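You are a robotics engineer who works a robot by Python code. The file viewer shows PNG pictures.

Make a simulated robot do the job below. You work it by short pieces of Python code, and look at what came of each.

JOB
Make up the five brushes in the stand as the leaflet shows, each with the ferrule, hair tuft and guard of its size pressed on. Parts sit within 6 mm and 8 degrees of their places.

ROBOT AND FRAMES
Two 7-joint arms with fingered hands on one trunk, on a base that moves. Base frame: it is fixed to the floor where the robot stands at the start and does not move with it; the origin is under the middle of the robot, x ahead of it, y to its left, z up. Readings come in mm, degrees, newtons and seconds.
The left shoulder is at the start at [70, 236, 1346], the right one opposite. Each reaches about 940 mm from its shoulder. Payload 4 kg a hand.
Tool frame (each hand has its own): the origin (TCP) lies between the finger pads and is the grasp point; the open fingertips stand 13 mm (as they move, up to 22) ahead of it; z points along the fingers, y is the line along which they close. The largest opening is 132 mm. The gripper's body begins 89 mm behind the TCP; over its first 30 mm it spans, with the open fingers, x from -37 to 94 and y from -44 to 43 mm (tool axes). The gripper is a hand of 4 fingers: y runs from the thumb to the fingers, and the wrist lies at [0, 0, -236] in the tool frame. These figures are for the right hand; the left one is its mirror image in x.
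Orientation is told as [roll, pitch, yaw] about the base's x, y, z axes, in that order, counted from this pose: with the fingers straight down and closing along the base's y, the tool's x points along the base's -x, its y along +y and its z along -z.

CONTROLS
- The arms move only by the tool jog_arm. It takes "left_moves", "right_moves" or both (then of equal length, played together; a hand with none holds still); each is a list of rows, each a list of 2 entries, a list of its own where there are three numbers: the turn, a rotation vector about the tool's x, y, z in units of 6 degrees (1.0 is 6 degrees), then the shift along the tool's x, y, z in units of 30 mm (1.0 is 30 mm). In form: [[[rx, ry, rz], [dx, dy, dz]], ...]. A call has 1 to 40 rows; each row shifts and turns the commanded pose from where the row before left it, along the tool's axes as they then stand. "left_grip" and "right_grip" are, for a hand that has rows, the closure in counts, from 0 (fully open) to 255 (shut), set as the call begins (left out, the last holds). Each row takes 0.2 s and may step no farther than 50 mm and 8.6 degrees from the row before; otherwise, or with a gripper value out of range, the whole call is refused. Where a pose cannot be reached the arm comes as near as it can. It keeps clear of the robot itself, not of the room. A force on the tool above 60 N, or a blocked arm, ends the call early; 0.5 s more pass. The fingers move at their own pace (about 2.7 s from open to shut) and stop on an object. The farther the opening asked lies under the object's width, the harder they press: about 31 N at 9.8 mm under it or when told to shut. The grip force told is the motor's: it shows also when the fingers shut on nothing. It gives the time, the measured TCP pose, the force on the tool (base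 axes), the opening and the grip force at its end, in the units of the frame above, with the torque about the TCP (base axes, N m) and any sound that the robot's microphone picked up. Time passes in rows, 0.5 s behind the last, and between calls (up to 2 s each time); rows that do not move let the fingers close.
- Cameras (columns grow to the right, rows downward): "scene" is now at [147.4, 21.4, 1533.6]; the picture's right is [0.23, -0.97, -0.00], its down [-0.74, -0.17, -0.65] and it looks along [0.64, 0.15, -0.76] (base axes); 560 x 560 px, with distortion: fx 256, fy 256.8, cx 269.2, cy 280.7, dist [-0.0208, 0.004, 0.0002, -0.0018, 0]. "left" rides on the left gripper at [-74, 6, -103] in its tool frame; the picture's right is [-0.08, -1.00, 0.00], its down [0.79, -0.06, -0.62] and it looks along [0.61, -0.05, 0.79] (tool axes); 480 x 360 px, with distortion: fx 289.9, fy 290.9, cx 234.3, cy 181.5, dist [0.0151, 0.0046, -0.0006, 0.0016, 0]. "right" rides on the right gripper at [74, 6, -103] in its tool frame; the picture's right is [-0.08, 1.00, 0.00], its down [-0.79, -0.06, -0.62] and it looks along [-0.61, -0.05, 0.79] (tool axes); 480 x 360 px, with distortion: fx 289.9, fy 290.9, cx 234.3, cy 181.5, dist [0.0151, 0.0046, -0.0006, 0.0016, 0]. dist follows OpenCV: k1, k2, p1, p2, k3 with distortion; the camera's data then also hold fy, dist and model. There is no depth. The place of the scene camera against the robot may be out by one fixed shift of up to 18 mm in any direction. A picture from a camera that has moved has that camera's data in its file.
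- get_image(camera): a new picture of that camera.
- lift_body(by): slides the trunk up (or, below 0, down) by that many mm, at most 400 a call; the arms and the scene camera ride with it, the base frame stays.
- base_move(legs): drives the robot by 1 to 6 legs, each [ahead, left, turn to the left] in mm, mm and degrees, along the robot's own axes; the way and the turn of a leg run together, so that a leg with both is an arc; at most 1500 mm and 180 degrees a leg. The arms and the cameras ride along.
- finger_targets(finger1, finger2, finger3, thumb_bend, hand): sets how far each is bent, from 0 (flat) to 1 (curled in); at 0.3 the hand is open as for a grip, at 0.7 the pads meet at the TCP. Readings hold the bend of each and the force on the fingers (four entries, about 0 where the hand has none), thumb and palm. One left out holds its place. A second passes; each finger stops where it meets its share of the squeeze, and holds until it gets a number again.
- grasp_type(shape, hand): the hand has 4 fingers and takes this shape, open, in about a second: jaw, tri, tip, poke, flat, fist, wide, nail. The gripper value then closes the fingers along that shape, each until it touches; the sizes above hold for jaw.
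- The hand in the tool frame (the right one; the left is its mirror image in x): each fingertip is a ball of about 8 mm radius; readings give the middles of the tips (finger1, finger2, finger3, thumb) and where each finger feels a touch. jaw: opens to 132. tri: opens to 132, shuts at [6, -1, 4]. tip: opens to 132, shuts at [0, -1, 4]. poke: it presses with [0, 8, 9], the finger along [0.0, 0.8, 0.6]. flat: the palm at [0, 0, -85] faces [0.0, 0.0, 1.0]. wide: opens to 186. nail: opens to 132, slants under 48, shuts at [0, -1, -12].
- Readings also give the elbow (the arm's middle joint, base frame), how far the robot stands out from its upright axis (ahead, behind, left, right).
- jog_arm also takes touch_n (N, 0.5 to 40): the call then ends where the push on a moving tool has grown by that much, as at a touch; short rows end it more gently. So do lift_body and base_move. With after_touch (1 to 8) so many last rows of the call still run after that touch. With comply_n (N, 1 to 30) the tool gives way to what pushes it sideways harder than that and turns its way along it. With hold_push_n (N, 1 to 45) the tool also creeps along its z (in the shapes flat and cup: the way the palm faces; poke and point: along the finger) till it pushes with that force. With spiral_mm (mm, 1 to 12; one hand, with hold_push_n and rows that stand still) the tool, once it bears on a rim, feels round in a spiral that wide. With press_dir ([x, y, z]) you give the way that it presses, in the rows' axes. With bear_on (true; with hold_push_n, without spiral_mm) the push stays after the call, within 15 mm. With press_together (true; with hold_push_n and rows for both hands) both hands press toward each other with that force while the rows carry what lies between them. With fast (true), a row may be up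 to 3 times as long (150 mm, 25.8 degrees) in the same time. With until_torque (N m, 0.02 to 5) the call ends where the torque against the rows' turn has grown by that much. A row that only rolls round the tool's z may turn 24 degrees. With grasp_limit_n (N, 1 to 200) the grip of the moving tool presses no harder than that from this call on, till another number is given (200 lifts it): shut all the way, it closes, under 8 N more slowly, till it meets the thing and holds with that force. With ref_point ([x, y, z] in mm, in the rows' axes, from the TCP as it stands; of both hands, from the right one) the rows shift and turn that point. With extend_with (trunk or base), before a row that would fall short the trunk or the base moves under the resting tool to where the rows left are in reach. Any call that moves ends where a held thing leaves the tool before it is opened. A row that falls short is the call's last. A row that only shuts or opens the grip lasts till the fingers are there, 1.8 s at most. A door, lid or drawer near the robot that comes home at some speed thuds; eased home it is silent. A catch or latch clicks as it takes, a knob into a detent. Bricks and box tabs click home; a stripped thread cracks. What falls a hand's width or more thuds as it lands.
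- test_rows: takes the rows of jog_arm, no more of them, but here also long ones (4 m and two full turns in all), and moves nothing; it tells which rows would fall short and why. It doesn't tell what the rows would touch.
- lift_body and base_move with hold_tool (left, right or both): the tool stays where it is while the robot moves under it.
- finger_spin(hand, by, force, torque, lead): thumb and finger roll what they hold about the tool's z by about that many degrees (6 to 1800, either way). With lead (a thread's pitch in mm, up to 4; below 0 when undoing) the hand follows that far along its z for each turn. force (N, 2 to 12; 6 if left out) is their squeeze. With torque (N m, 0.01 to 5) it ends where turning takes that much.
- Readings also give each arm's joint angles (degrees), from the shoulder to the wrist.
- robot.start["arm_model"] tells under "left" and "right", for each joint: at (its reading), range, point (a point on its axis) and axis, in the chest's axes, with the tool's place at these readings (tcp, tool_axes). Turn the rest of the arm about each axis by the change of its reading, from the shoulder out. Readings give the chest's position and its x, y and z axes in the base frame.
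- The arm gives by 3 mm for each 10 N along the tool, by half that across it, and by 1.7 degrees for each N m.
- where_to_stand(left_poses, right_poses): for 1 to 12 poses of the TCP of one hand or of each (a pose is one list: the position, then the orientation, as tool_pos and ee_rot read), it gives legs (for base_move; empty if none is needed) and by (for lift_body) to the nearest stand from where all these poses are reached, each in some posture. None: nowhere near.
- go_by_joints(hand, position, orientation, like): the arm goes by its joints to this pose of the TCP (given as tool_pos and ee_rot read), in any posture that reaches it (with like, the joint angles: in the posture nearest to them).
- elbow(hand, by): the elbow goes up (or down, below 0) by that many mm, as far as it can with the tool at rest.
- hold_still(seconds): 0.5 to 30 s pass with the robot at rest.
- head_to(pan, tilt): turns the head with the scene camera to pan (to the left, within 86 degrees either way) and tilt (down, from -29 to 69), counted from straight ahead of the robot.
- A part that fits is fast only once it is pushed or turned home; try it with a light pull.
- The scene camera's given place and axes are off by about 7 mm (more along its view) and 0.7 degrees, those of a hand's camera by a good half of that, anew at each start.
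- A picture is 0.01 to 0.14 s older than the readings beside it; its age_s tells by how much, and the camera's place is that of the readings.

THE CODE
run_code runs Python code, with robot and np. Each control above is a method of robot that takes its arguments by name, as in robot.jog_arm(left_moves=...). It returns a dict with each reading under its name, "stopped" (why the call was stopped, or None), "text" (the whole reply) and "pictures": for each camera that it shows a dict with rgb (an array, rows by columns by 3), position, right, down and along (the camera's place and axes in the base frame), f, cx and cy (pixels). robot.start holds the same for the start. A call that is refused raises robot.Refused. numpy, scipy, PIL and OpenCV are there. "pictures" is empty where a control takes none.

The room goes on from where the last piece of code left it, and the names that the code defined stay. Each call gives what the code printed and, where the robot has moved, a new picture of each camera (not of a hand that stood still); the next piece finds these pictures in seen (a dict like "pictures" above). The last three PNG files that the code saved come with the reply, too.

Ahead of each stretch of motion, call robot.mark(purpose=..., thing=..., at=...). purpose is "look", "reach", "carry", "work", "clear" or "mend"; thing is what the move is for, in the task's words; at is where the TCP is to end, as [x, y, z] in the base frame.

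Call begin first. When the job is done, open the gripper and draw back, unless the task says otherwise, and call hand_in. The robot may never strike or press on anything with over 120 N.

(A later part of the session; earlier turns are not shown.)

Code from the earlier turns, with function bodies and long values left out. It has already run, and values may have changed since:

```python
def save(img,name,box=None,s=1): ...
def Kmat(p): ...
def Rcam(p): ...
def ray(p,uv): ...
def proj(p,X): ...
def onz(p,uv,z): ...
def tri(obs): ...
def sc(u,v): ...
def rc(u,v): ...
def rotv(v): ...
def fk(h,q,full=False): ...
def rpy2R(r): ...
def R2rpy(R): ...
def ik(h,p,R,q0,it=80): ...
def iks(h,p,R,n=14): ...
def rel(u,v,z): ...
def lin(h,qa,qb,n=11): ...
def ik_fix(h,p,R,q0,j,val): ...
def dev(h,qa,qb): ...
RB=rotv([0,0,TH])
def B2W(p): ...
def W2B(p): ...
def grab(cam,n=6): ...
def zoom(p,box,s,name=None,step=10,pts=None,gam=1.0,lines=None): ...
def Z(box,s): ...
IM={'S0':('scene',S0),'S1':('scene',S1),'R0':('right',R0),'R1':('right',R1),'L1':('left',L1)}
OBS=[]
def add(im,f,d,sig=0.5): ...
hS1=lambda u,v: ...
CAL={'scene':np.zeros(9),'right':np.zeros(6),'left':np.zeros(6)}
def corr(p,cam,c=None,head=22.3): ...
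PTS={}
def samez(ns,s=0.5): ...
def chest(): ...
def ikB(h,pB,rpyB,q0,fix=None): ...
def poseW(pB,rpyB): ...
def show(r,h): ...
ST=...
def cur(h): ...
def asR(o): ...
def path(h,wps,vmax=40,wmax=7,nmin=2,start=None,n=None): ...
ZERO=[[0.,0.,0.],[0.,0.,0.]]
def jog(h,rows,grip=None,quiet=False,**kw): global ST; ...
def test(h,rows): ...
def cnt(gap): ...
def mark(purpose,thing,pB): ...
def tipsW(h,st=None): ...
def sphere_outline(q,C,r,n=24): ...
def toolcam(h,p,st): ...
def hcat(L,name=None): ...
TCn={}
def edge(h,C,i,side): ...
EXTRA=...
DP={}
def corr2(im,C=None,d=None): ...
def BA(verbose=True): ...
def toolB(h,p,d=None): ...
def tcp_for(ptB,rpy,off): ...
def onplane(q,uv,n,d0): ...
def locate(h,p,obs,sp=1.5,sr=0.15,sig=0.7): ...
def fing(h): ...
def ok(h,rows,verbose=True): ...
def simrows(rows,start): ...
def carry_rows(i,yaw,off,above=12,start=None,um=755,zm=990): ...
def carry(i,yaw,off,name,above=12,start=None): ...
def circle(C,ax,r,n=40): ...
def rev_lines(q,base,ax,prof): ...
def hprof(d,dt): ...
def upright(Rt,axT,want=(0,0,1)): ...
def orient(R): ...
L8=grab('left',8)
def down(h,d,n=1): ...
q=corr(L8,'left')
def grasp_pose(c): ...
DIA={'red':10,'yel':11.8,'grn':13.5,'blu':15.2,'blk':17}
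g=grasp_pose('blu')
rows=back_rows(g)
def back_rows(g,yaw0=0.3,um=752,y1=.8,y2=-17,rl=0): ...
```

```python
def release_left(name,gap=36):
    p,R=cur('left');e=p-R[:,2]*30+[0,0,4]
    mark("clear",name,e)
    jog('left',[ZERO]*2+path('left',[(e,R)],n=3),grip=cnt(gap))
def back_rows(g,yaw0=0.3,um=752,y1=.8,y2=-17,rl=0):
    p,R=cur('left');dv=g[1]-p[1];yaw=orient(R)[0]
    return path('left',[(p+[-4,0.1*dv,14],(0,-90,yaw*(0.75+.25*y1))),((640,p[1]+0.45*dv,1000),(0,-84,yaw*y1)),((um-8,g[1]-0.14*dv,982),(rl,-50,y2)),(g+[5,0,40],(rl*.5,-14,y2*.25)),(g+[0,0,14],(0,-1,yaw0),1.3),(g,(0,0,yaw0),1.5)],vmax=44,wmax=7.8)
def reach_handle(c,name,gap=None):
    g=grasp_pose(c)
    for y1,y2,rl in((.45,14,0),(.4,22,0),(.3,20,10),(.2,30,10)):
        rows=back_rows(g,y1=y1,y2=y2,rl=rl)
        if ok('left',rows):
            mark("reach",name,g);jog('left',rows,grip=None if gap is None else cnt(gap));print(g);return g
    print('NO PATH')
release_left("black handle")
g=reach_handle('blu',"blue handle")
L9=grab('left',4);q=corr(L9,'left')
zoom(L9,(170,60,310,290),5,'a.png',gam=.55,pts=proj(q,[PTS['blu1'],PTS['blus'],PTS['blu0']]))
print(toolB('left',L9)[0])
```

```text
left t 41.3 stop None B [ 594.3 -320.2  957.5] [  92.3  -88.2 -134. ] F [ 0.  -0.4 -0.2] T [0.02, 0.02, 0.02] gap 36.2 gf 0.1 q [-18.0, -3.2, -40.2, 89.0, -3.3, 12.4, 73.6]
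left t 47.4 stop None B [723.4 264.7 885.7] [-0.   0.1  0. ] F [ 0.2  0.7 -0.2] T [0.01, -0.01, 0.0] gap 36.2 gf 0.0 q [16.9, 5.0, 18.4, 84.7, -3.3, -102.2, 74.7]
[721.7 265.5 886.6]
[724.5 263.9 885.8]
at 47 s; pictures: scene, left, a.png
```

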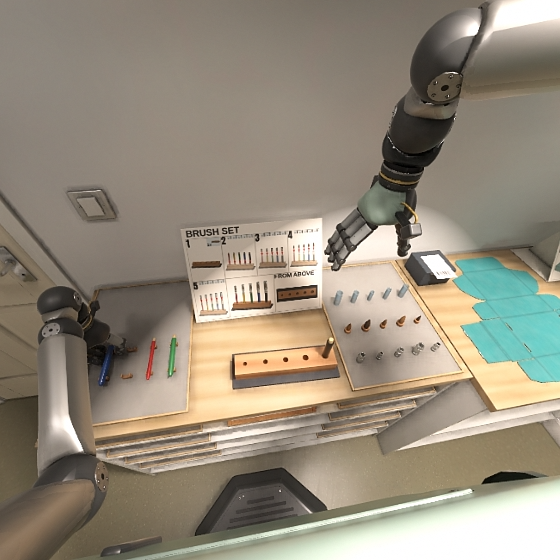

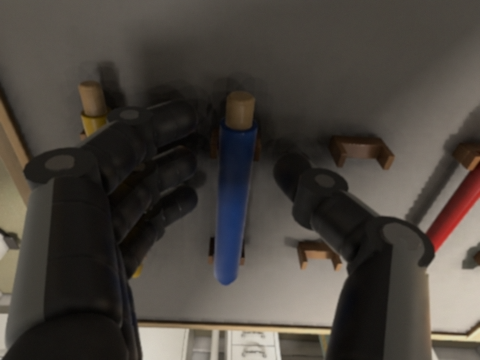

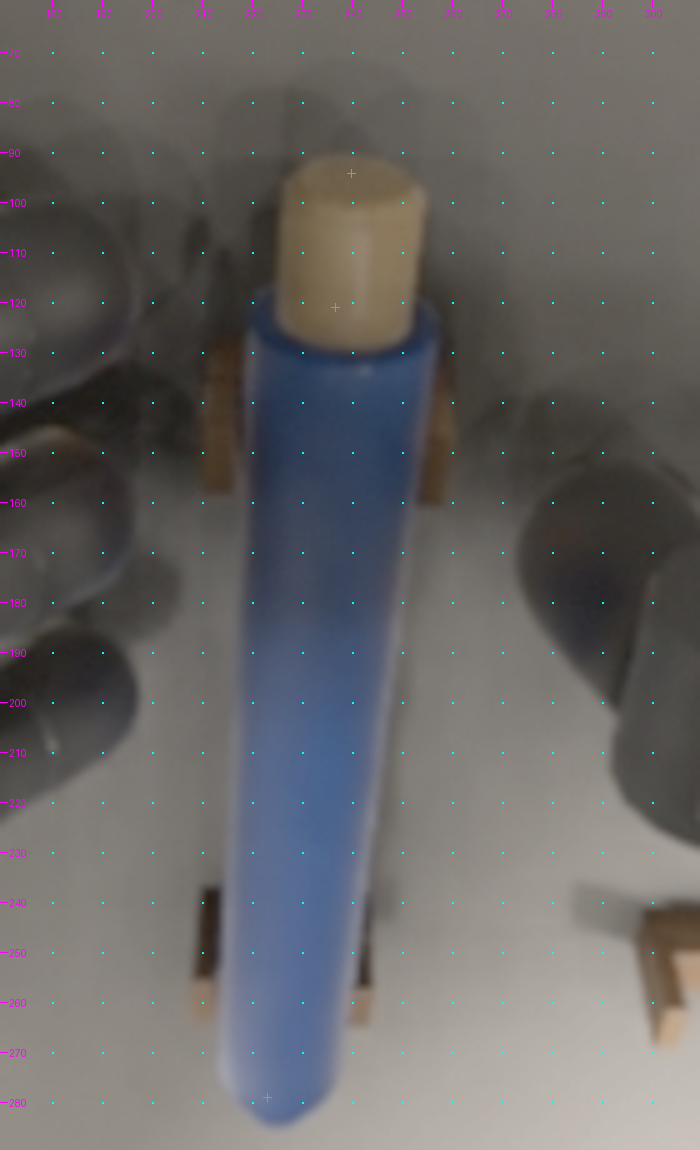

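```python
zh=Z((170,60),5)
def close_handle(c,p,obs):
    (pt,Rt),d=locate('left',p,obs,sp=1.2)
    g=grasp_pose(c);print('at',pt,'goal',g)
    rows=path('left',[(g,(0,0,0.2))],start=(pt,Rt),n=1 if 0 else 2)+[ZERO]*5
    jog('left',rows,grip=255,grasp_limit_n=22);fing('left')
    ff=ST['left_finger forces'];return ff[4]>8 and min(ff[:3])>1.5
def ears(c,du=733.1):
    a=W2B(PTS[c+'0']);b=W2B(PTS[c+'1']);v=np.interp(du,[a[0],b[0]],[a[1],b[1]]);z=grasp_pose(c)[2]-2.3-2.6
    return B2W([du,v+DIA[c]/2+2.5,z]),B2W([du,v-DIA[c]/2-2.5,z])
good=close_handle('blu',L9,[('blu1',zh(353,183)),('blus',zh(344,326)),(ears('blu',653.3)[0],zh(203,1000)),(ears('blu',653.3)[1],zh(360,1007))])
print(good)
L10=grab('left',4)
if good:
    end=carry(4,-42,(88.5,-3.5,2.3),"blue handle",above=10)
    L11=grab('left',8);q=corr(L11,'left')
    zoom(L11,(140,225,320,360),6,'a.png',gam=.6,pts=proj(q,[PTS[n] for n in('h5','h4','h3')]))
    hcat([zoom(x,(200,60,280,310),4,gam=.6) for x in (L10,L11)],'b.png')
```

```text
dp [ 0.4  0.4 -1.4] [0.04, -0.06, -0.07] res 0.9
at [725.  264.4 884.3] goal [721.7 265.5 886.6]
left t 49.3 stop None B [719.3 265.6 886.4] [-0.   0.1  0. ] F [0.7 0.9 0. ] T [0.04, 0.01, -0.06] gap 12.0 gf 21.7 q [16.3, 4.8, 18.7, 85.9, -3.3, -102.7, 74.4]
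ff [6.8, 6.6, 7.2, 0.0, 19.3, 0.1] tips [[-22.8, 12.5, 4.8], [-0.1, 13.1, 5.3], [23.2, 11.9, 5.1], [-0.2, -15.5, 2.8]] touch [[-22.6, 8.6, 4.1], [-0.5, 6.9, 5.0], [23.5, 7.2, 4.7], [-0.2, -9.4, 3.0]] bend [0.67, 0.67, 0.67, 0.66]
True
left t 54.6 stop stopped in row 19 (left hand): the held thing left the tool; the commanded pose is now the measured one B [ 704.1  -22.4 1022.9] [  0.8 -84.1 -33. ] F [-0.1 -0.1  0.8] T [-0.03, -0.04, -0.01] gap 0.0 gf 4.7 q [-19.3, -9.6, 15.0, 112.7, -49.2, -9.7, 88.5]
ff [0.0, 0.0, 0.0, 0.0, 0.1, 0.1] tips [[-22.9, 4.9, 5.7], [-0.1, 8.2, 6.3], [22.9, 4.0, 4.8], [0.2, -7.7, 3.7]] touch None bend [0.71, 0.7, 0.71, 0.71]
752 [ 622.2 -286.3 1004.2]
at 55 s; pictures: scene, left, a.png, b.png
```

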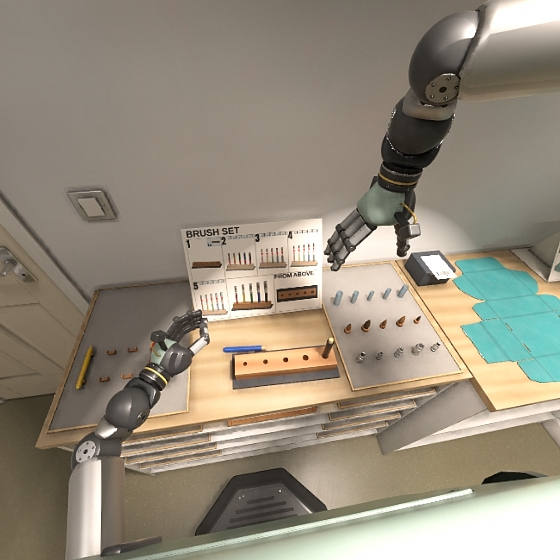

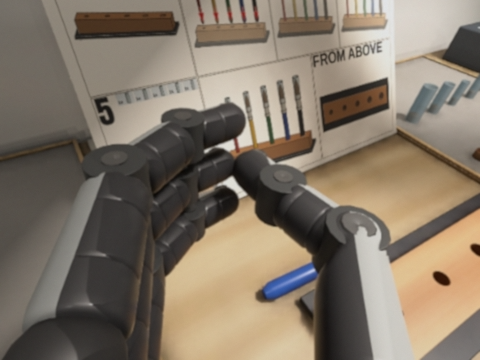

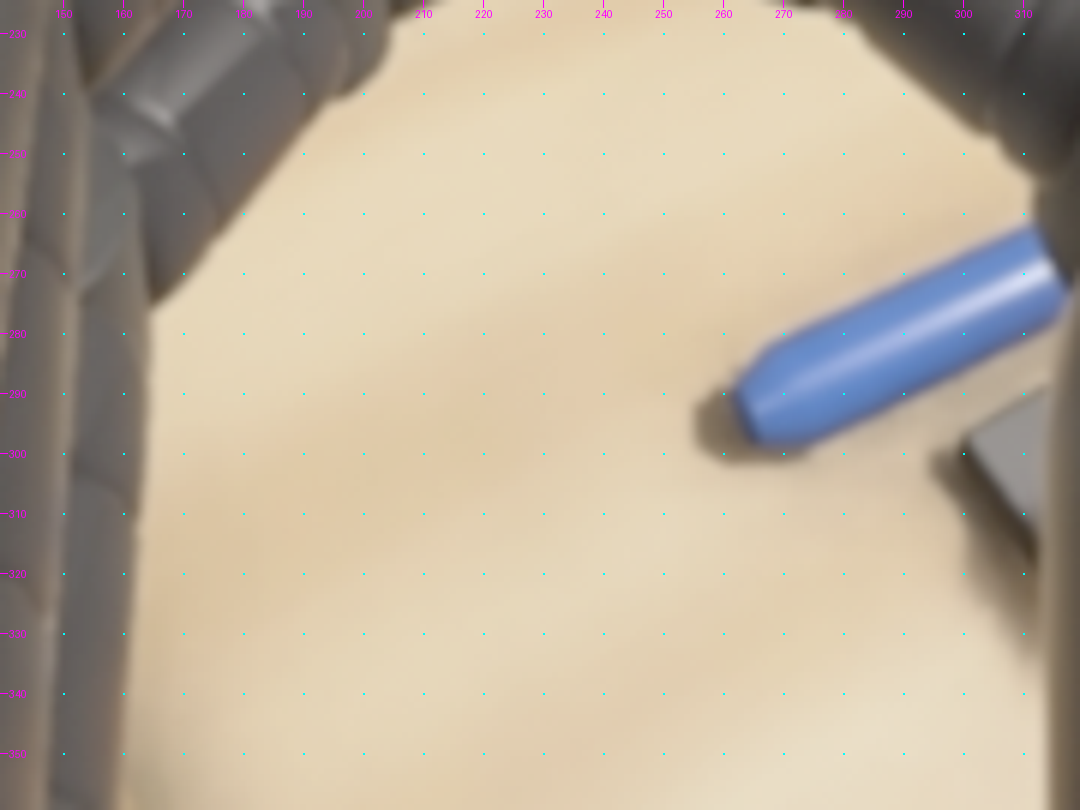

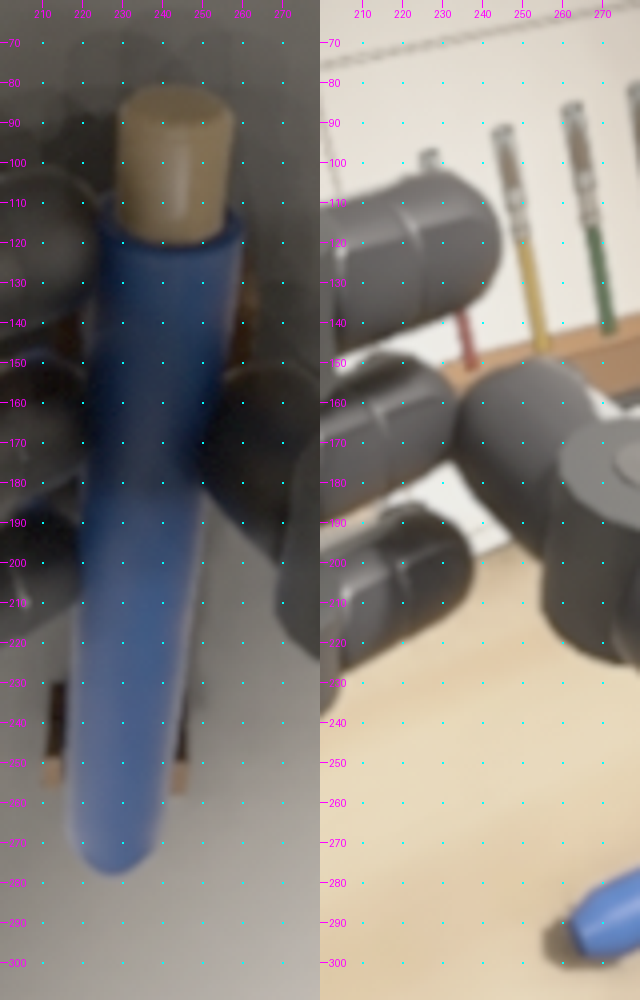

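```python
S2=grab('scene',8);IM['S2']=('scene',S2);R2=grab('right',4)
q=corr2('S1')
zoom(S2,(205,330,345,395),9,'a.png',pts=proj(q,[PTS[n] for n in('h1','h2','h3','h4','h5','mFL','mFR')]))
q=corr(L11,'left')
zoom(L11,(240,180,480,360),5,'b.png',gam=.8,pts=proj(q,[PTS[n] for n in('h1','h2','h3','mFL')]))
zoom(R2,(220,0,480,110),5,'c.png',gam=.8)
print(ST['text'])
```

```text
t: 54.6
left_tool_pos: [658.2, 251.1, 1022.9]
left_ee_rot: [0.8, -84.1, -10.3]
left_contact_force: [-0.1, -0.1, 0.8]
left_ft_torque: [-0.01, -0.05, -0.01]
left_finger_gap: 0.0
left_finger_force: 4.7
left_shape: jaw
left_bend: [0.71, 0.7, 0.71, 0.71]
left_finger forces: [0.0, 0.0, 0.0, 0.0, 0.1, 0.1]
left_fingertips: [[-22.9, 4.9, 5.7], [-0.1, 8.2, 6.3], [22.9, 4.0, 4.8], [0.2, -7.7, 3.7]]
left_joint angles: [-19.3, -9.6, 15.0, 112.7, -49.2, -9.7, 88.5]
left_elbow: [128.4, 122.4, 1068.1]
right_tool_pos: [770.4, -100.3, 1232.7]
right_ee_rot: [0.0, 0.2, 22.2]
right_contact_force: [-0.5, 0.4, 0.0]
right_ft_torque: [0.01, 0.02, -0.02]
right_finger_gap: 131.7
right_finger_force: 0.0
right_shape: jaw
right_bend: [0.3, 0.3, 0.3, 0.3]
right_finger forces: [0.0, 0.1, 0.0, 0.0, 0.1, 0.2]
right_fingertips: [[23.0, 74.4, 5.1], [-0.5, 73.6, 5.0], [-22.9, 74.5, 4.9], [-0.1, -75.5, 3.9]]
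right_joint angles: [-38.6, 140.0, 44.9, 111.6, -69.2, 31.6, 62.1]
right_elbow: [623.9, -352.3, 1606.4]
left joints allow a turn about the tool's z of: [290.0, 0.0]
trunk travel left (down, up): [-880.0, 60.0]
robot x, y, heading: [212.3, -40.2, 22.3]
stands out: [548.0, 288.0, 322.0, 525.0]
chest position: [215.9, -40.4, 1400.3]
chest axes: [[0.9248, 0.3804, -0.0028], [-0.3804, 0.9248, 0.0], [0.0026, 0.001, 1.0]]
head pan, tilt: [-8.0, 48.1]
heard: thud
stopped in row 19 (left hand): the held thing left the tool; the commanded pose is now the measured one
at 55 s; pictures: a.png, b.png, c.png
```

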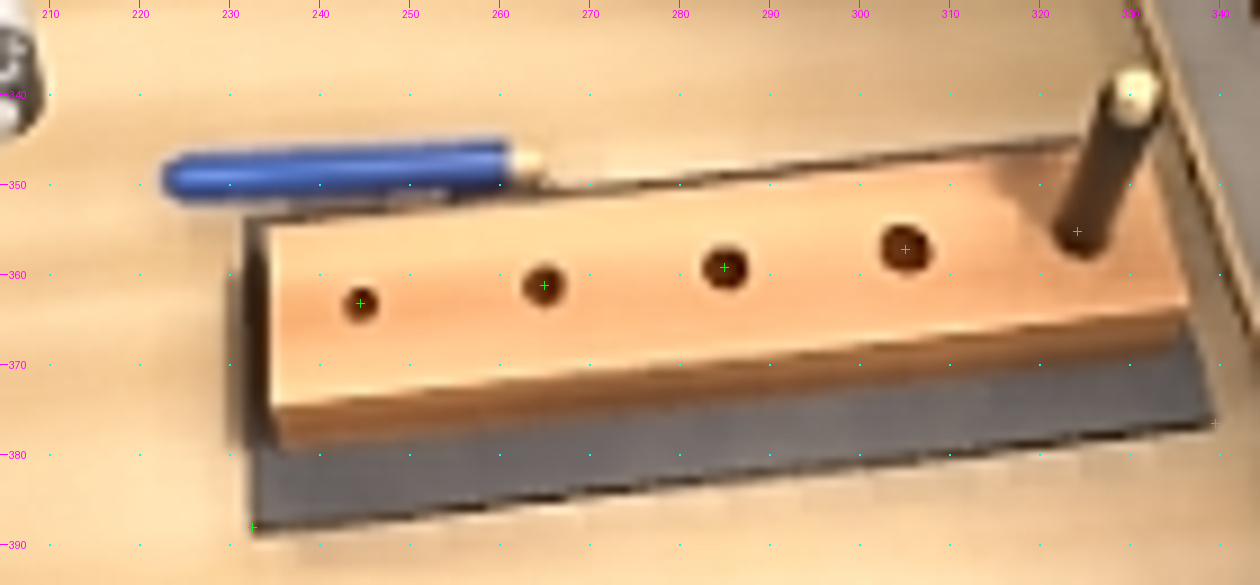

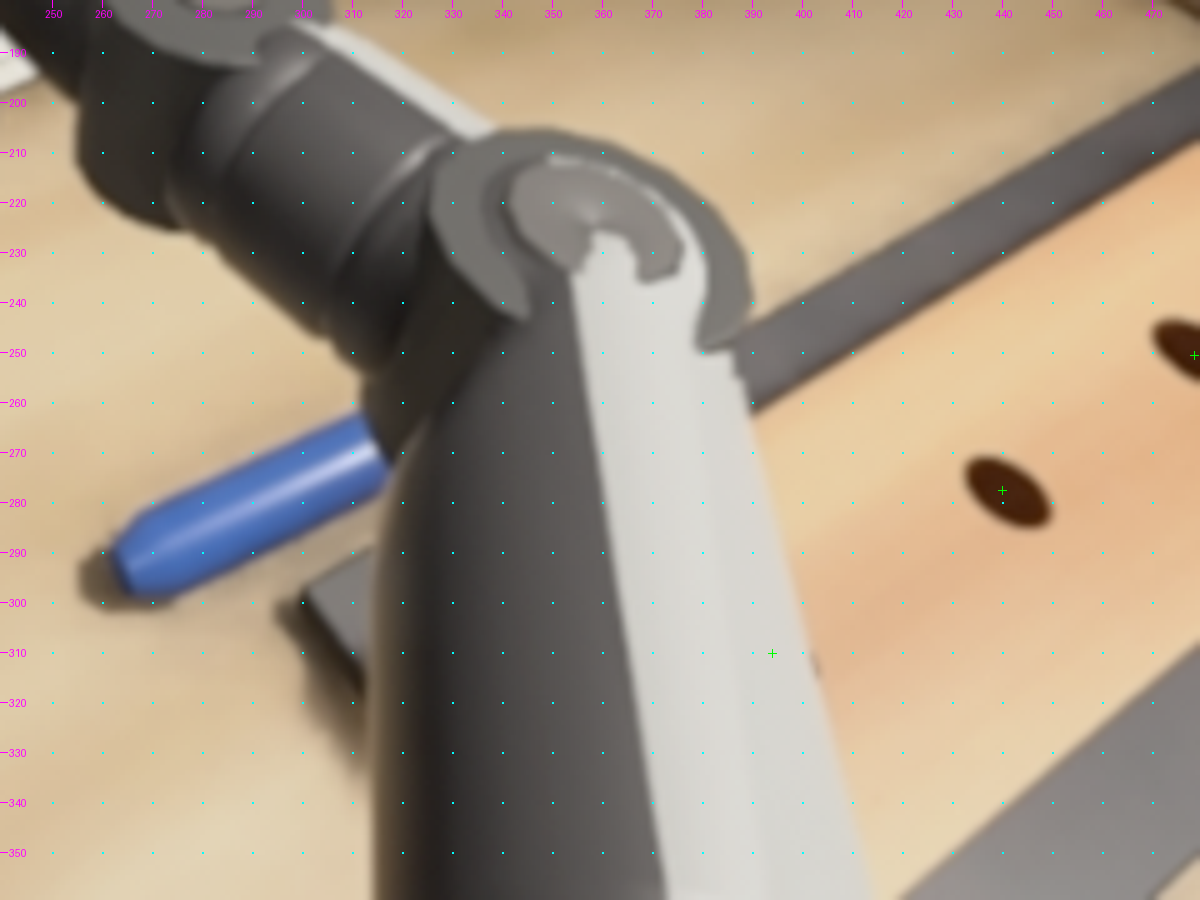

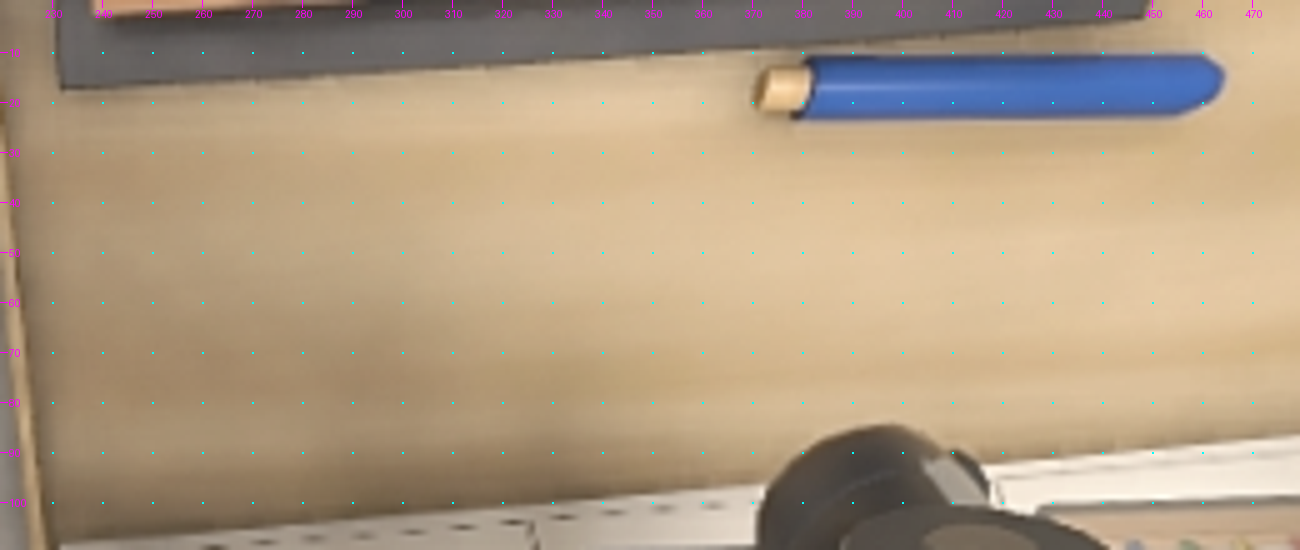

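```python
IM['L11']=('left',L11);IM['R2']=('right',R2)
z1=Z((205,330),9);z2=Z((240,180),5);z3=Z((220,0),5)
add('S2',z1,{'bl0':(165,178),'bl1':(544,163),'h1':(361,304),'h2':(544,286),'h3':(726,268),'h4':(906,248),'mBL':(243,216),'sBL':(268,227),'sFL':(273,407)},0.5)
add('L11',z2,{'bl0':(122,570),'h2':(1008,493),'mBL':(303,588)},0.6)
add('R2',z3,{'bl0':(1221,79),'bl1':(760,92),'mBL':(1147,17),'mBR':(62,91),'sBR':(94,17)},0.7)
EXTRA+=[samez(['bl0','bl1']),samez(['mBL','mBR']),samez(['sBL','sFL','sFR'])]
BA()
for n in('bl0','bl1','mBL','mBR','mFL','sBL','sBR','sFL','h1','h2','h3','h4','h5'): print(n,W2B(PTS[n]))
q=corr2('S1')
print('leaflet foot',W2B(onz(q,Z((175,300),7)(149,161),860)),W2B(onz(q,Z((175,300),7)(1030,55),860)))
tl=corr(TCn['left'],'left')
zoom(L11,(150,80,330,240),6,'a.png',gam=.7,lines=[sphere_outline(tl,np.array(c),8) for c in ST['left_fingertips']])
```

```text
S1 rms 0.28 [-0.07, 0.01, -0.01, 0.02, -0.0, -0.0] []
R1 rms 0.42 [0.27, 0.0, 0.07, 0.0, -0.06, 0.01] []
R0 rms 0.3 [-0.03, 0.04, -0.2, 0.03, 0.03, -0.01] []
S0 rms 0.32 [0.07, -0.06, -0.02, -0.04, -0.02, -0.02] []
L1 rms 0.7 [-0.31, 0.04, 0.04, 0.01, 0.1, -0.03] []
L2 rms 0.14 [-0.04, -0.39, -0.3, -0.05, -0.0, -0.03] []
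L3 rms 0.15 [0.92, 0.49, -0.03, 0.05, -0.06, 0.02] []
L4 rms 0.4 [-0.65, -0.24, 0.24, -0.02, 0.05, 0.0] []
L7 rms 0.23 [-0.08, -0.27, 0.1, -0.03, -0.0, -0.07] []
L6 rms 0.23 [-0.19, 0.17, -0.01, 0.02, 0.01, -0.04] []
L8 rms 0.2 [0.27, 0.04, 0.25, -0.02, -0.02, 0.03] []
S2 rms 0.19 [-0.03, 0.01, 0.0, 0.0, 0.01, 0.02] []
L11 rms 0.12 [0.04, 0.14, -0.06, 0.03, -0.0, 0.02] []
R2 rms 0.24 [-0.04, 0.01, -0.07, -0.01, 0.01, -0.03] []
scene [1.61, 2.74, -0.21, 0.09, 0.67, -0.31, -3.34, 0.05, -13.18]
right [6.32, 0.48, -7.09, -0.14, 0.04, 0.24]
left [0.55, -0.79, -7.73, -0.46, -0.08, 0.15]
bl0 [697.2 -60.5 869. ]
bl1 [ 686.6 -187.4  868.9]
mBL [679.2 -86.4 868.5]
mBR [ 668.3 -385.8  868.2]
mFL [580.7 -83.5 867.9]
sBL [657.  -95.8 905.8]
sBR [ 646.4 -374.9  905.5]
sFL [600.4 -94.1 905.8]
h1 [ 628.5 -122.6  905.6]
h2 [ 625.9 -178.5  905.7]
h3 [ 623.8 -234.3  905.6]
h4 [ 621.7 -290.8  905.6]
h5 [ 619.5 -345.5  905.6]
leaflet foot [810.3  23.8 860. ] [ 810.9 -401.7  860. ]
at 55 s; pictures: a.png
```

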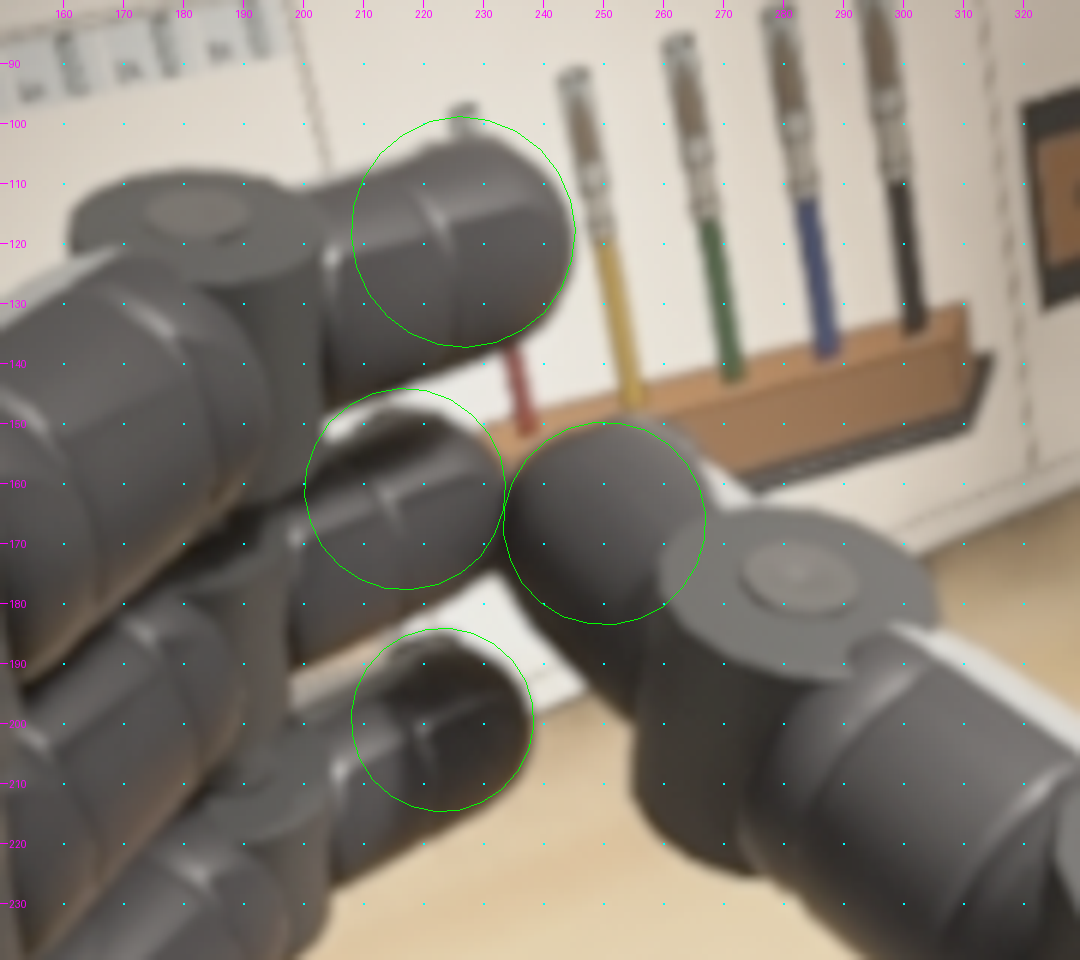

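```python
for n,uv,x in(('open ip',(412,186),-9),('open mp',(420,243),-11),('36 ip',(325,180.5),-9),('36 mp',(405,238),-11),('shut ip',(283,175.5),-9),('shut mp',(358,223),-11),('f1 open pip',(12,173),-33),('f1 open dip',(34,115),-32)): print(n,onplane(tl,uv,(1,0,0),x))
b0=W2B(PTS['bl0']);b1=W2B(PTS['bl1']);dx=(b0-b1)/np.linalg.norm(b0-b1);dx[2]=0
yawb=np.degrees(np.arctan2(-dx[1],-dx[0]));Rb=rpy2R((0,0,yawb));print(yawb,Rb)
hc=b0-dx*84;print(hc)
GAP=62;thy=-(GAP/2+9.5)
gb=hc+Rb[:,1]*(-15.5-thy);gb[2]=868.3+8+1.5+3.2;print(gb)
for j3 in(-60,-40,-20,0,20):
    print(ikB('left',gb,(0,0,yawb),[20,0,j3,80,0,-90,130],(2,j3)))
for pm,ym,um in((-45,-55,735),(-45,-40,740),(-40,-70,730),(-50,-30,745)):
    rows=path('left',[((um,-90,985),(0,pm,ym)),(gb+[0,0,45],(0,-8,yawb+5)),(gb+[0,0,20],(0,0,yawb),1.5)])
    print(pm,ym,um,len(rows),ok('left',rows))
```

```text
open ip [ -9.  -72.4 -16. ]
open mp [-11.  -58.2 -48.1]
36 ip [ -9.  -36.4 -15.7]
36 mp [-11.  -54.3 -46.3]
shut ip [ -9.  -19.4 -14. ]
shut mp [-11.  -40.9 -40.8]
f1 open pip [-33.   56.5 -51.8]
f1 open dip [-32.   68.3 -20.1]
-94.7770271273646 [[ 0.1  1.   0. ]
 [ 1.  -0.1  0. ]
 [ 0.   0.  -1. ]]
[ 690.2 -144.2  869. ]
[ 715.1 -146.3  881. ]
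(array([  30.4,  -14.4,  -43.1,   60.7,   74.9, -100.6,  -35.3]), np.float64(19.309314641778776))
(array([ 28.6, -14.9, -38.8,  61.9,  65.2, -97.8, -28.8]), np.float64(1.339838401776788))
(array([ 22.6, -12.9, -20. ,  71.8, -25.9, -98.2,  44.7]), np.float64(1.465442706080703e-13))
(array([ 31.2, -15.7,  -8.7,  58.1, -76.7, -98.5,  87.8]), np.float64(10.01413677147741))
(array([  31.2,  -18.4,   -1.9,   57.5,  -84. , -103.9,   91.1]), np.float64(26.535144076141076))
-45 -55 735 18 True
-45 -40 740 18 True
-40 -70 730 18 True
-50 -30 745 19 True
at 55 s; pictures: scene
```

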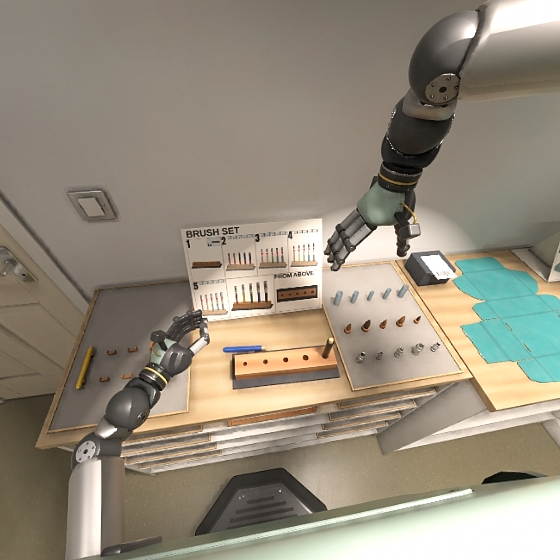

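```python
GAP=76;thy=-(GAP/2+9.5)
gb=hc+Rb[:,1]*(-15.0-thy);gb[2]=881
rows=path('left',[((735,-90,985),(0,-45,-55)),(gb+[3,0,50],(0,-8,yawb+5)),(gb+[3,0,18],(0,0,yawb),1.5)])
if ok('left',rows):
    mark("mend","blue handle",gb);jog('left',rows,grip=cnt(GAP));fing('left')
L12=grab('left',6);q=corr(L12,'left')
zoom(L12,(100,0,480,360),3,'a.png',gam=.7,step=20,pts=proj(q,[PTS[n] for n in('bl0','bl1','mBL','sBL','h1','h2','h3')]))
print(gb,toolB('left',L12)[0])
```

```text
left t 59.5 stop None B [ 724.5 -144.5  900.4] [ -0.3  -0.1 -94.7] F [-0.6  0.8 -0.2] T [0.03, -0.01, 0.0] gap 74.9 gf 0.1 q [65.9, 1.7, -83.0, 57.8, -81.6, -23.4, 138.5]
ff [0.0, 0.0, 0.1, 0.1, 0.0, 0.1] tips [[-23.4, 45.7, 5.6], [-0.2, 46.2, 4.7], [22.6, 46.4, 5.2], [-0.1, -47.3, 2.9]] touch None bend [0.47, 0.47, 0.47, 0.48]
[ 722.6 -146.9  881. ] [ 725.5 -143.8  900.3]
at 60 s; pictures: scene, left, a.png
```

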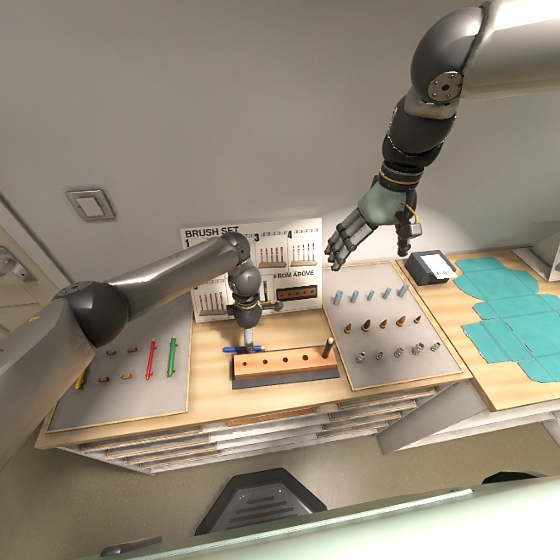

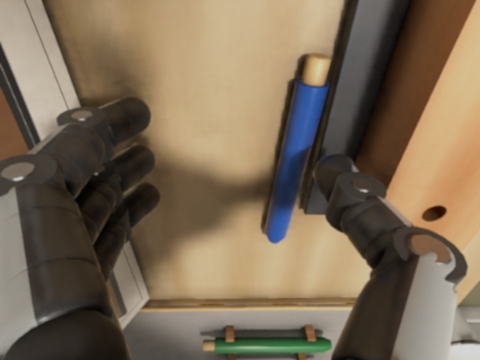

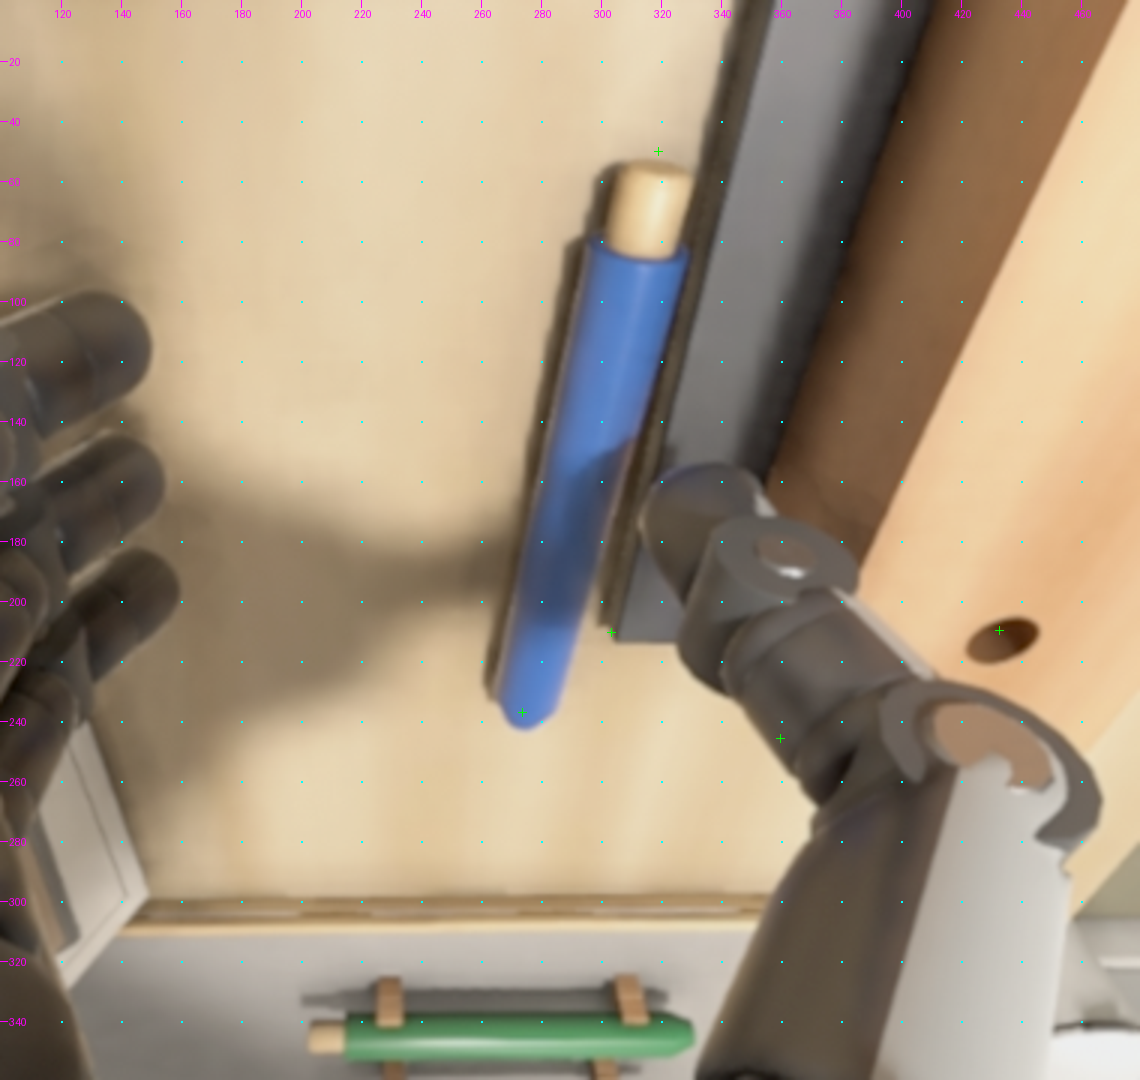

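```python
IM['L12']=('left',L12);z4=Z((100,0),3)
add('L12',z4,{'bl1':(655,170),'bl0':(524,718),'mBL':(613,642),'h1':(1003,640),'grn0':(694,1037),'grn1':(309,1037),'grns':(346,1037)},0.7)
BA(False)
pt,Rt=toolB('left',L12,DP['L12']);print(pt,R2rpy(Rt),DP['L12'],CAL['left'].round(2).tolist())
for n in('bl0','bl1','mBL','sBL','h1','grn0','grn1','blk1','red1'): print(n,W2B(PTS[n]),Rt.T@(W2B(PTS[n])-pt))
```

```text
[ 725.8 -144.2  900.1] [ -0.2  -0.  -94.7] [ 0.3 -0.2 -0.2 -0.  -0.1 -0. ] [0.94, -1.19, -7.88, -0.47, -0.25, 0.29]
bl0 [697.6 -59.9 869.4] [ 81.8 -35.   30.8]
bl1 [ 687.1 -185.7  869.2] [-44.5 -35.   31.1]
mBL [679.6 -85.6 869.3] [ 54.6 -50.8  31. ]
sBL [657.1 -95.2 906.4] [ 43.2 -72.6  -6. ]
h1 [ 628.5 -121.9  906.3] [ 14.3 -98.9  -5.7]
grn0 [633.   84.5 882.2] [ 220.3 -111.3   18.2]
grn1 [760.4  85.2 882. ] [231.6  15.6  17.9]
blk1 [760.6 205.4 884.8] [351.3   5.9  15.1]
red1 [760.2 145.6 879.9] [291.7  10.4  20.1]
at 60 s; pictures: none, as the robot has not moved
```

```python
def trow(d,r=(0,0,0)): return [[float(x)/6 for x in r],[float(x)/30 for x in d]]
mark("mend","blue handle",(724,-144,875))
jog('left',[trow((0,-1,4)),trow((0,-1,5)),trow((0,0,5)),trow((0,0,3.3)),trow((0,0,1.5))],touch_n=4)
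if ST['stopped'] is None:
    jog('left',[ZERO]*5+[trow((0,0,2)),trow((0,0,2)),trow((0,0,1.5)),trow((0,0,1)),trow((0,0,1)),trow((0,0,1))],grip=cnt(24),touch_n=3)
fing('left')
L13=grab('left',4)
```

```text
left t 61.2 stop stopped in row 5 (left hand): the force on the tool changed by as much as was asked; the commanded pose now lies on the row's line, as far along as the tool got B [ 722.  -144.9  882.8] [ -0.4  -0.2 -94.8] F [ 0.1 -0.1  0.4] T [-0.02, 0.03, 0.01] gap 75.0 gf 0.1 q [66.2, 0.9, -87.7, 56.1, -77.7, -20.4, 138.1]
ff [0.0, 0.0, 0.0, 0.0, 0.4, 0.1] tips [[-23.4, 45.7, 5.6], [-0.2, 46.2, 4.7], [22.6, 46.4, 5.2], [0.0, -48.5, 3.2]] touch [None, None, None, [1.7, -54.5, 13.7]] bend [0.47, 0.47, 0.47, 0.48]
at 61 s; pictures: scene, left
```

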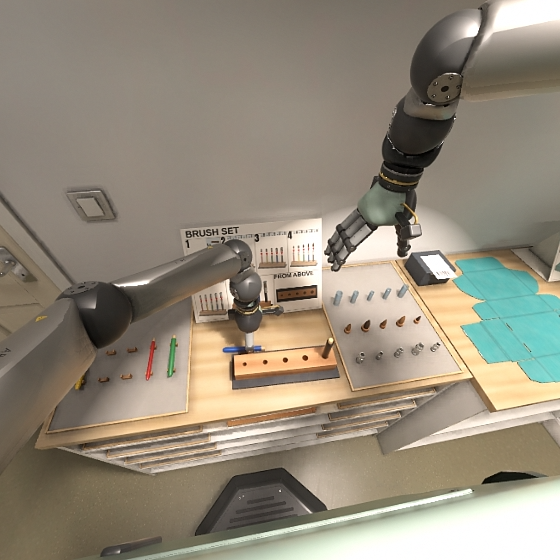

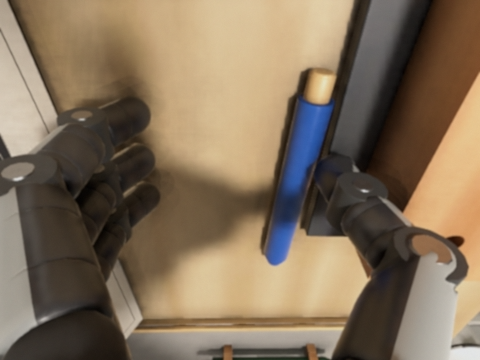

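```python
b0=W2B(PTS['bl0']);b1=W2B(PTS['bl1']);hc=(b0+b1)/2
for pose in((hc+[0,0,5],(0,0,-4.8)),(hc+[0,0,60],(0,-10,-4.8)),((697,205,889),(0,0,90)),((697,205,920),(0,0,90)),((697,50,920),(0,0,45))):
    print(pose)
    for j5 in(-40,-20,0,20,40,60):
        q,e=ikB('left',*pose,[20,0,0,80,j5,-98,120],(4,j5))
        if e<1: print('   ',q,dev('left',ST['left_joint angles'],q))
q=corr2('S1');zl=Z((175,212),7)
for zt in(1050,1100,1150): print(W2B(onz(q,zl(39,120),zt)),W2B(onz(q,zl(1027,43),zt)))
```

```text
(array([ 692.4, -122.8,  874.3]), (0, 0, -4.8))
    [  17.7  -12.2  -15.    77.6  -40.  -100.3  143.2] (152, 0)
    [ 16.4 -10.2 -20.8  80.2 -20.  -99.7 128.1] (162, 0)
    [ 16.5  -8.6 -26.6  81.    0.  -99.5 113.4] (171, 0)
    [ 17.8  -7.6 -32.3  80.2  20.  -99.7  98.7] (180, 0)
    [  20.2   -7.4  -37.5   77.5   40.  -100.3   83.6] (192, 0)
    [  23.5   -8.1  -42.    73.    60.  -101.4   67.8] (208, 0)
(array([ 692.4, -122.8,  929.3]), (0, -10, -4.8))
    [  13.1  -10.1  -19.2   93.3  -40.  -102.   144.9] (176, -2)
    [  13.    -6.4  -25.9   95.2  -20.  -100.9  131.5] (175, -4)
    [  14.    -3.4  -32.5   95.8   -0.  -100.6  118.3] (175, -5)
    [  16.3   -1.2  -39.1   95.2   20.  -100.9  105. ] (177, -5)
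    [  19.7    0.3  -45.8   93.3   40.  -102.1   91.7] (184, -5)
    [  24.2    1.2  -52.7   90.2   60.  -104.4   78.3] (195, -4)
((697, 205, 889), (0, 0, 90))
    [  11.     2.3   11.8   93.1    0.  -104.3  168.3] (191, 0)
    [  11.     5.9    4.5   92.4   20.  -104.7  155.4] (198, 0)
    [  12.4    9.8   -3.    90.5   40.  -106.1  142.4] (210, 0)
    [  15.3   14.1  -11.3   87.1   60.  -109.1  129.4] (224, -1)
((697, 205, 920), (0, 0, 90))
    [  12.     2.5   11.8   96.8   -0.  -109.   168.3] (204, 0)
    [  11.8    7.4    3.5   96.2   20.  -109.6  156.4] (203, 0)
    [  13.2   12.7   -5.1   94.4   40.  -111.4  144.5] (210, 0)
    [  16.2   18.4  -14.8   91.4   59.7 -115.   133. ] (220, -1)
((697, 50, 920), (0, 0, 45))
    [  13.3  -12.     9.5   95.5  -40.  -111.7  166.6] (195, 0)
    [  11.5   -6.7    0.7   97.2  -20.  -109.8  154.9] (185, 0)
    [  11.4   -1.6   -7.6   97.8    0.  -109.2  143.1] (176, 0)
    [  12.9    3.3  -15.9   97.2   20.  -109.8  131.3] (171, -1)
    [  16.     8.   -24.7   95.5   40.  -111.7  119.6] (174, -2)
[1062.    48.3 1050. ] [1061.6 -441.  1050. ]
[ 991.9   30.8 1100. ] [ 991.5 -411.9 1100. ]
[ 921.8   13.3 1150. ] [ 921.5 -382.8 1150. ]
at 61 s; pictures: none, as the robot has not moved
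```

```python
def linB(h,qa,qb,n=9):
    c,A=chest()
    for s in np.linspace(0,1,n):
        p,R,pts,ax=fk(h,np.array(qa)*(1-s)+np.array(qb)*s,True)
        print(round(s,2),W2B(c+A@p),(RB.T@A@R)[:,2].round(2),'el',W2B(c+A@pts[3]))
qa,e=ikB('left',(715,-140,950),(0,0,-95),ST['left_joint angles'],(4,-78));qb,e2=ikB('left',hc+[0,0,70],(0,-12,-4.8),[14,-3,-32,95,0,-100,118],(4,0));print(qa,e,qb,e2)
linB('left',qa,qb)
p,R=cur('left')
for pm,ym,y2 in((-45,-50,10),(-55,-40,20),(-60,-30,25),(-30,-50,10),(-65,-20,30)):
    rows=path('left',[(p+[1,0,14],R,1.2),(p+[2,5,50],(0,-8,-92)),((715,-110,975),(0,pm,ym)),((705,-110,965),(0,pm*.7,y2)),(hc+[0,0,65],(0,-8,-4.8))])
    print(pm,ym,y2,len(rows),ok('left',rows))
```

```text
[ 78.2   4.2 -97.5  70.  -78.   -8.3 151. ] 5.71964018388407e-13 [  13.9   -2.2  -33.7   98.2   -0.  -100.5  119.4] 3.892266868671274e-13
0.0 [ 715. -140.  950.] [ 0. -0. -1.] el [ 593.2  105.8 1326.1]
0.12 [ 708.3 -232.4  941.8] [ 0.1 -0.2 -1. ] el [ 580.7  100.7 1283.4]
0.25 [ 709.2 -305.   958.9] [ 0.2 -0.4 -0.9] el [ 562.7   96.3 1242.7]
0.38 [ 721.9 -345.6  988.3] [ 0.4 -0.5 -0.8] el [ 539.7   92.4 1204.6]
0.5 [ 742.9 -348.7 1013.9] [ 0.5 -0.5 -0.7] el [ 511.9   89.2 1169.6]
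0.62 [ 762.2 -316.7 1022.8] [ 0.6 -0.4 -0.7] el [ 479.6   86.6 1138.3]
0.75 [ 766.3 -259.1 1009.4] [ 0.6 -0.2 -0.8] el [ 443.4   84.5 1111.3]
0.88 [ 744.4 -189.8  977.8] [ 0.4 -0.1 -0.9] el [ 403.7   82.8 1089. ]
1.0 [ 692.4 -122.8  939.3] [ 0.2 -0.  -1. ] el [ 361.    81.7 1071.9]
-45 -50 10 27 True
-55 -40 20 33 True
-60 -30 25 37 True
row 14, 15,  ... (row 14: joint 5, 7 at its end (1 is at the shoulder); short by 2.0 mm and 8.0 degrees; another posture of the
-30 -50 10 25 False
Traceback (most recent call last):
  File "code49", line 12, in <module>
    print(pm,ym,y2,len(rows),ok('left',rows))
                             ~~^^^^^^^^^^^^^
  File "code30", line 3, in ok
    t=robot.test_rows(**{h+'_moves':rows});bad=[k for k in t if 'short' in k]
Refused: the rows must be a list of 1 to 40 entries
at 61 s; pictures: scene
```

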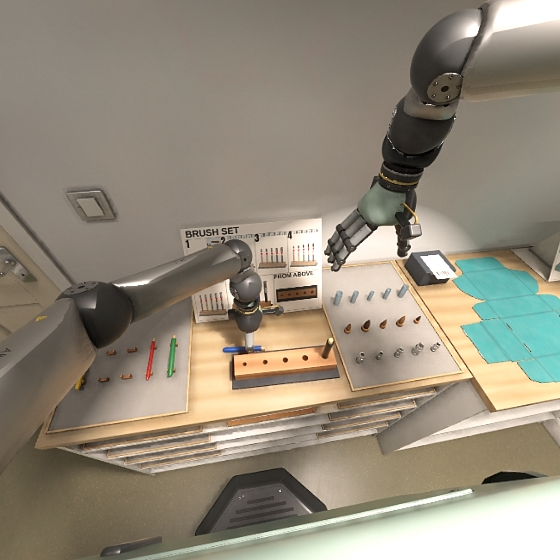

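```python
p,R=cur('left')
hov=hc+[0,0,52]
rows=path('left',[(p+[1,0,14],R,1.2),(p+[2,5,50],(0,-8,-92)),((715,-110,975),(0,-45,-50)),((705,-110,965),(0,-31,10)),(hov+[0,0,16],(0,-6,-3)),(hov,(0,0,-4.8),1.2)])
print(len(rows))
if ok('left',rows):
    mark("mend","blue handle",hc+[0,0,5])
    jog('left',rows,grip=cnt(100))
    ST=robot.finger_targets(finger1=.26,finger2=.26,finger3=.26,thumb_bend=.26,hand='left');show(ST,'left');fing('left')
L14=grab('left',6);q=corr(L14,'left')
zoom(L14,(60,20,480,300),3,'a.png',gam=.7,step=20,pts=proj(q,[PTS[n] for n in('bl0','bl1','mBL','sBL','h1','h2','h3')]))
```

```text
29
left t 68.0 stop None B [ 691.3 -122.7  923.9] [ 0.2 -1.2 -4.4] F [ 0.5 -0.5  0.5] T [0.0, -0.02, -0.03] gap 97.7 gf 0.1 q [17.5, -7.3, -29.9, 89.2, 6.7, -106.8, 110.0]
left t 69.2 stop None B [ 691.4 -122.6  923.9] [ 0.2 -1.3 -4.4] F [0.4 0.7 0. ] T [-0.0, 0.02, 0.03] gap 129.6 gf 0.0 q [17.5, -7.3, -29.9, 89.2, 6.7, -106.8, 110.1]
ff [0.0, 0.0, 0.0, 0.0, 0.0, 0.1] tips [[-22.3, 73.7, 3.8], [0.2, 71.7, 5.2], [23.0, 75.3, 4.4], [-0.6, -68.0, 4.9]] touch None bend [0.3, 0.31, 0.29, 0.33]
at 69 s; pictures: scene, left, a.png
```

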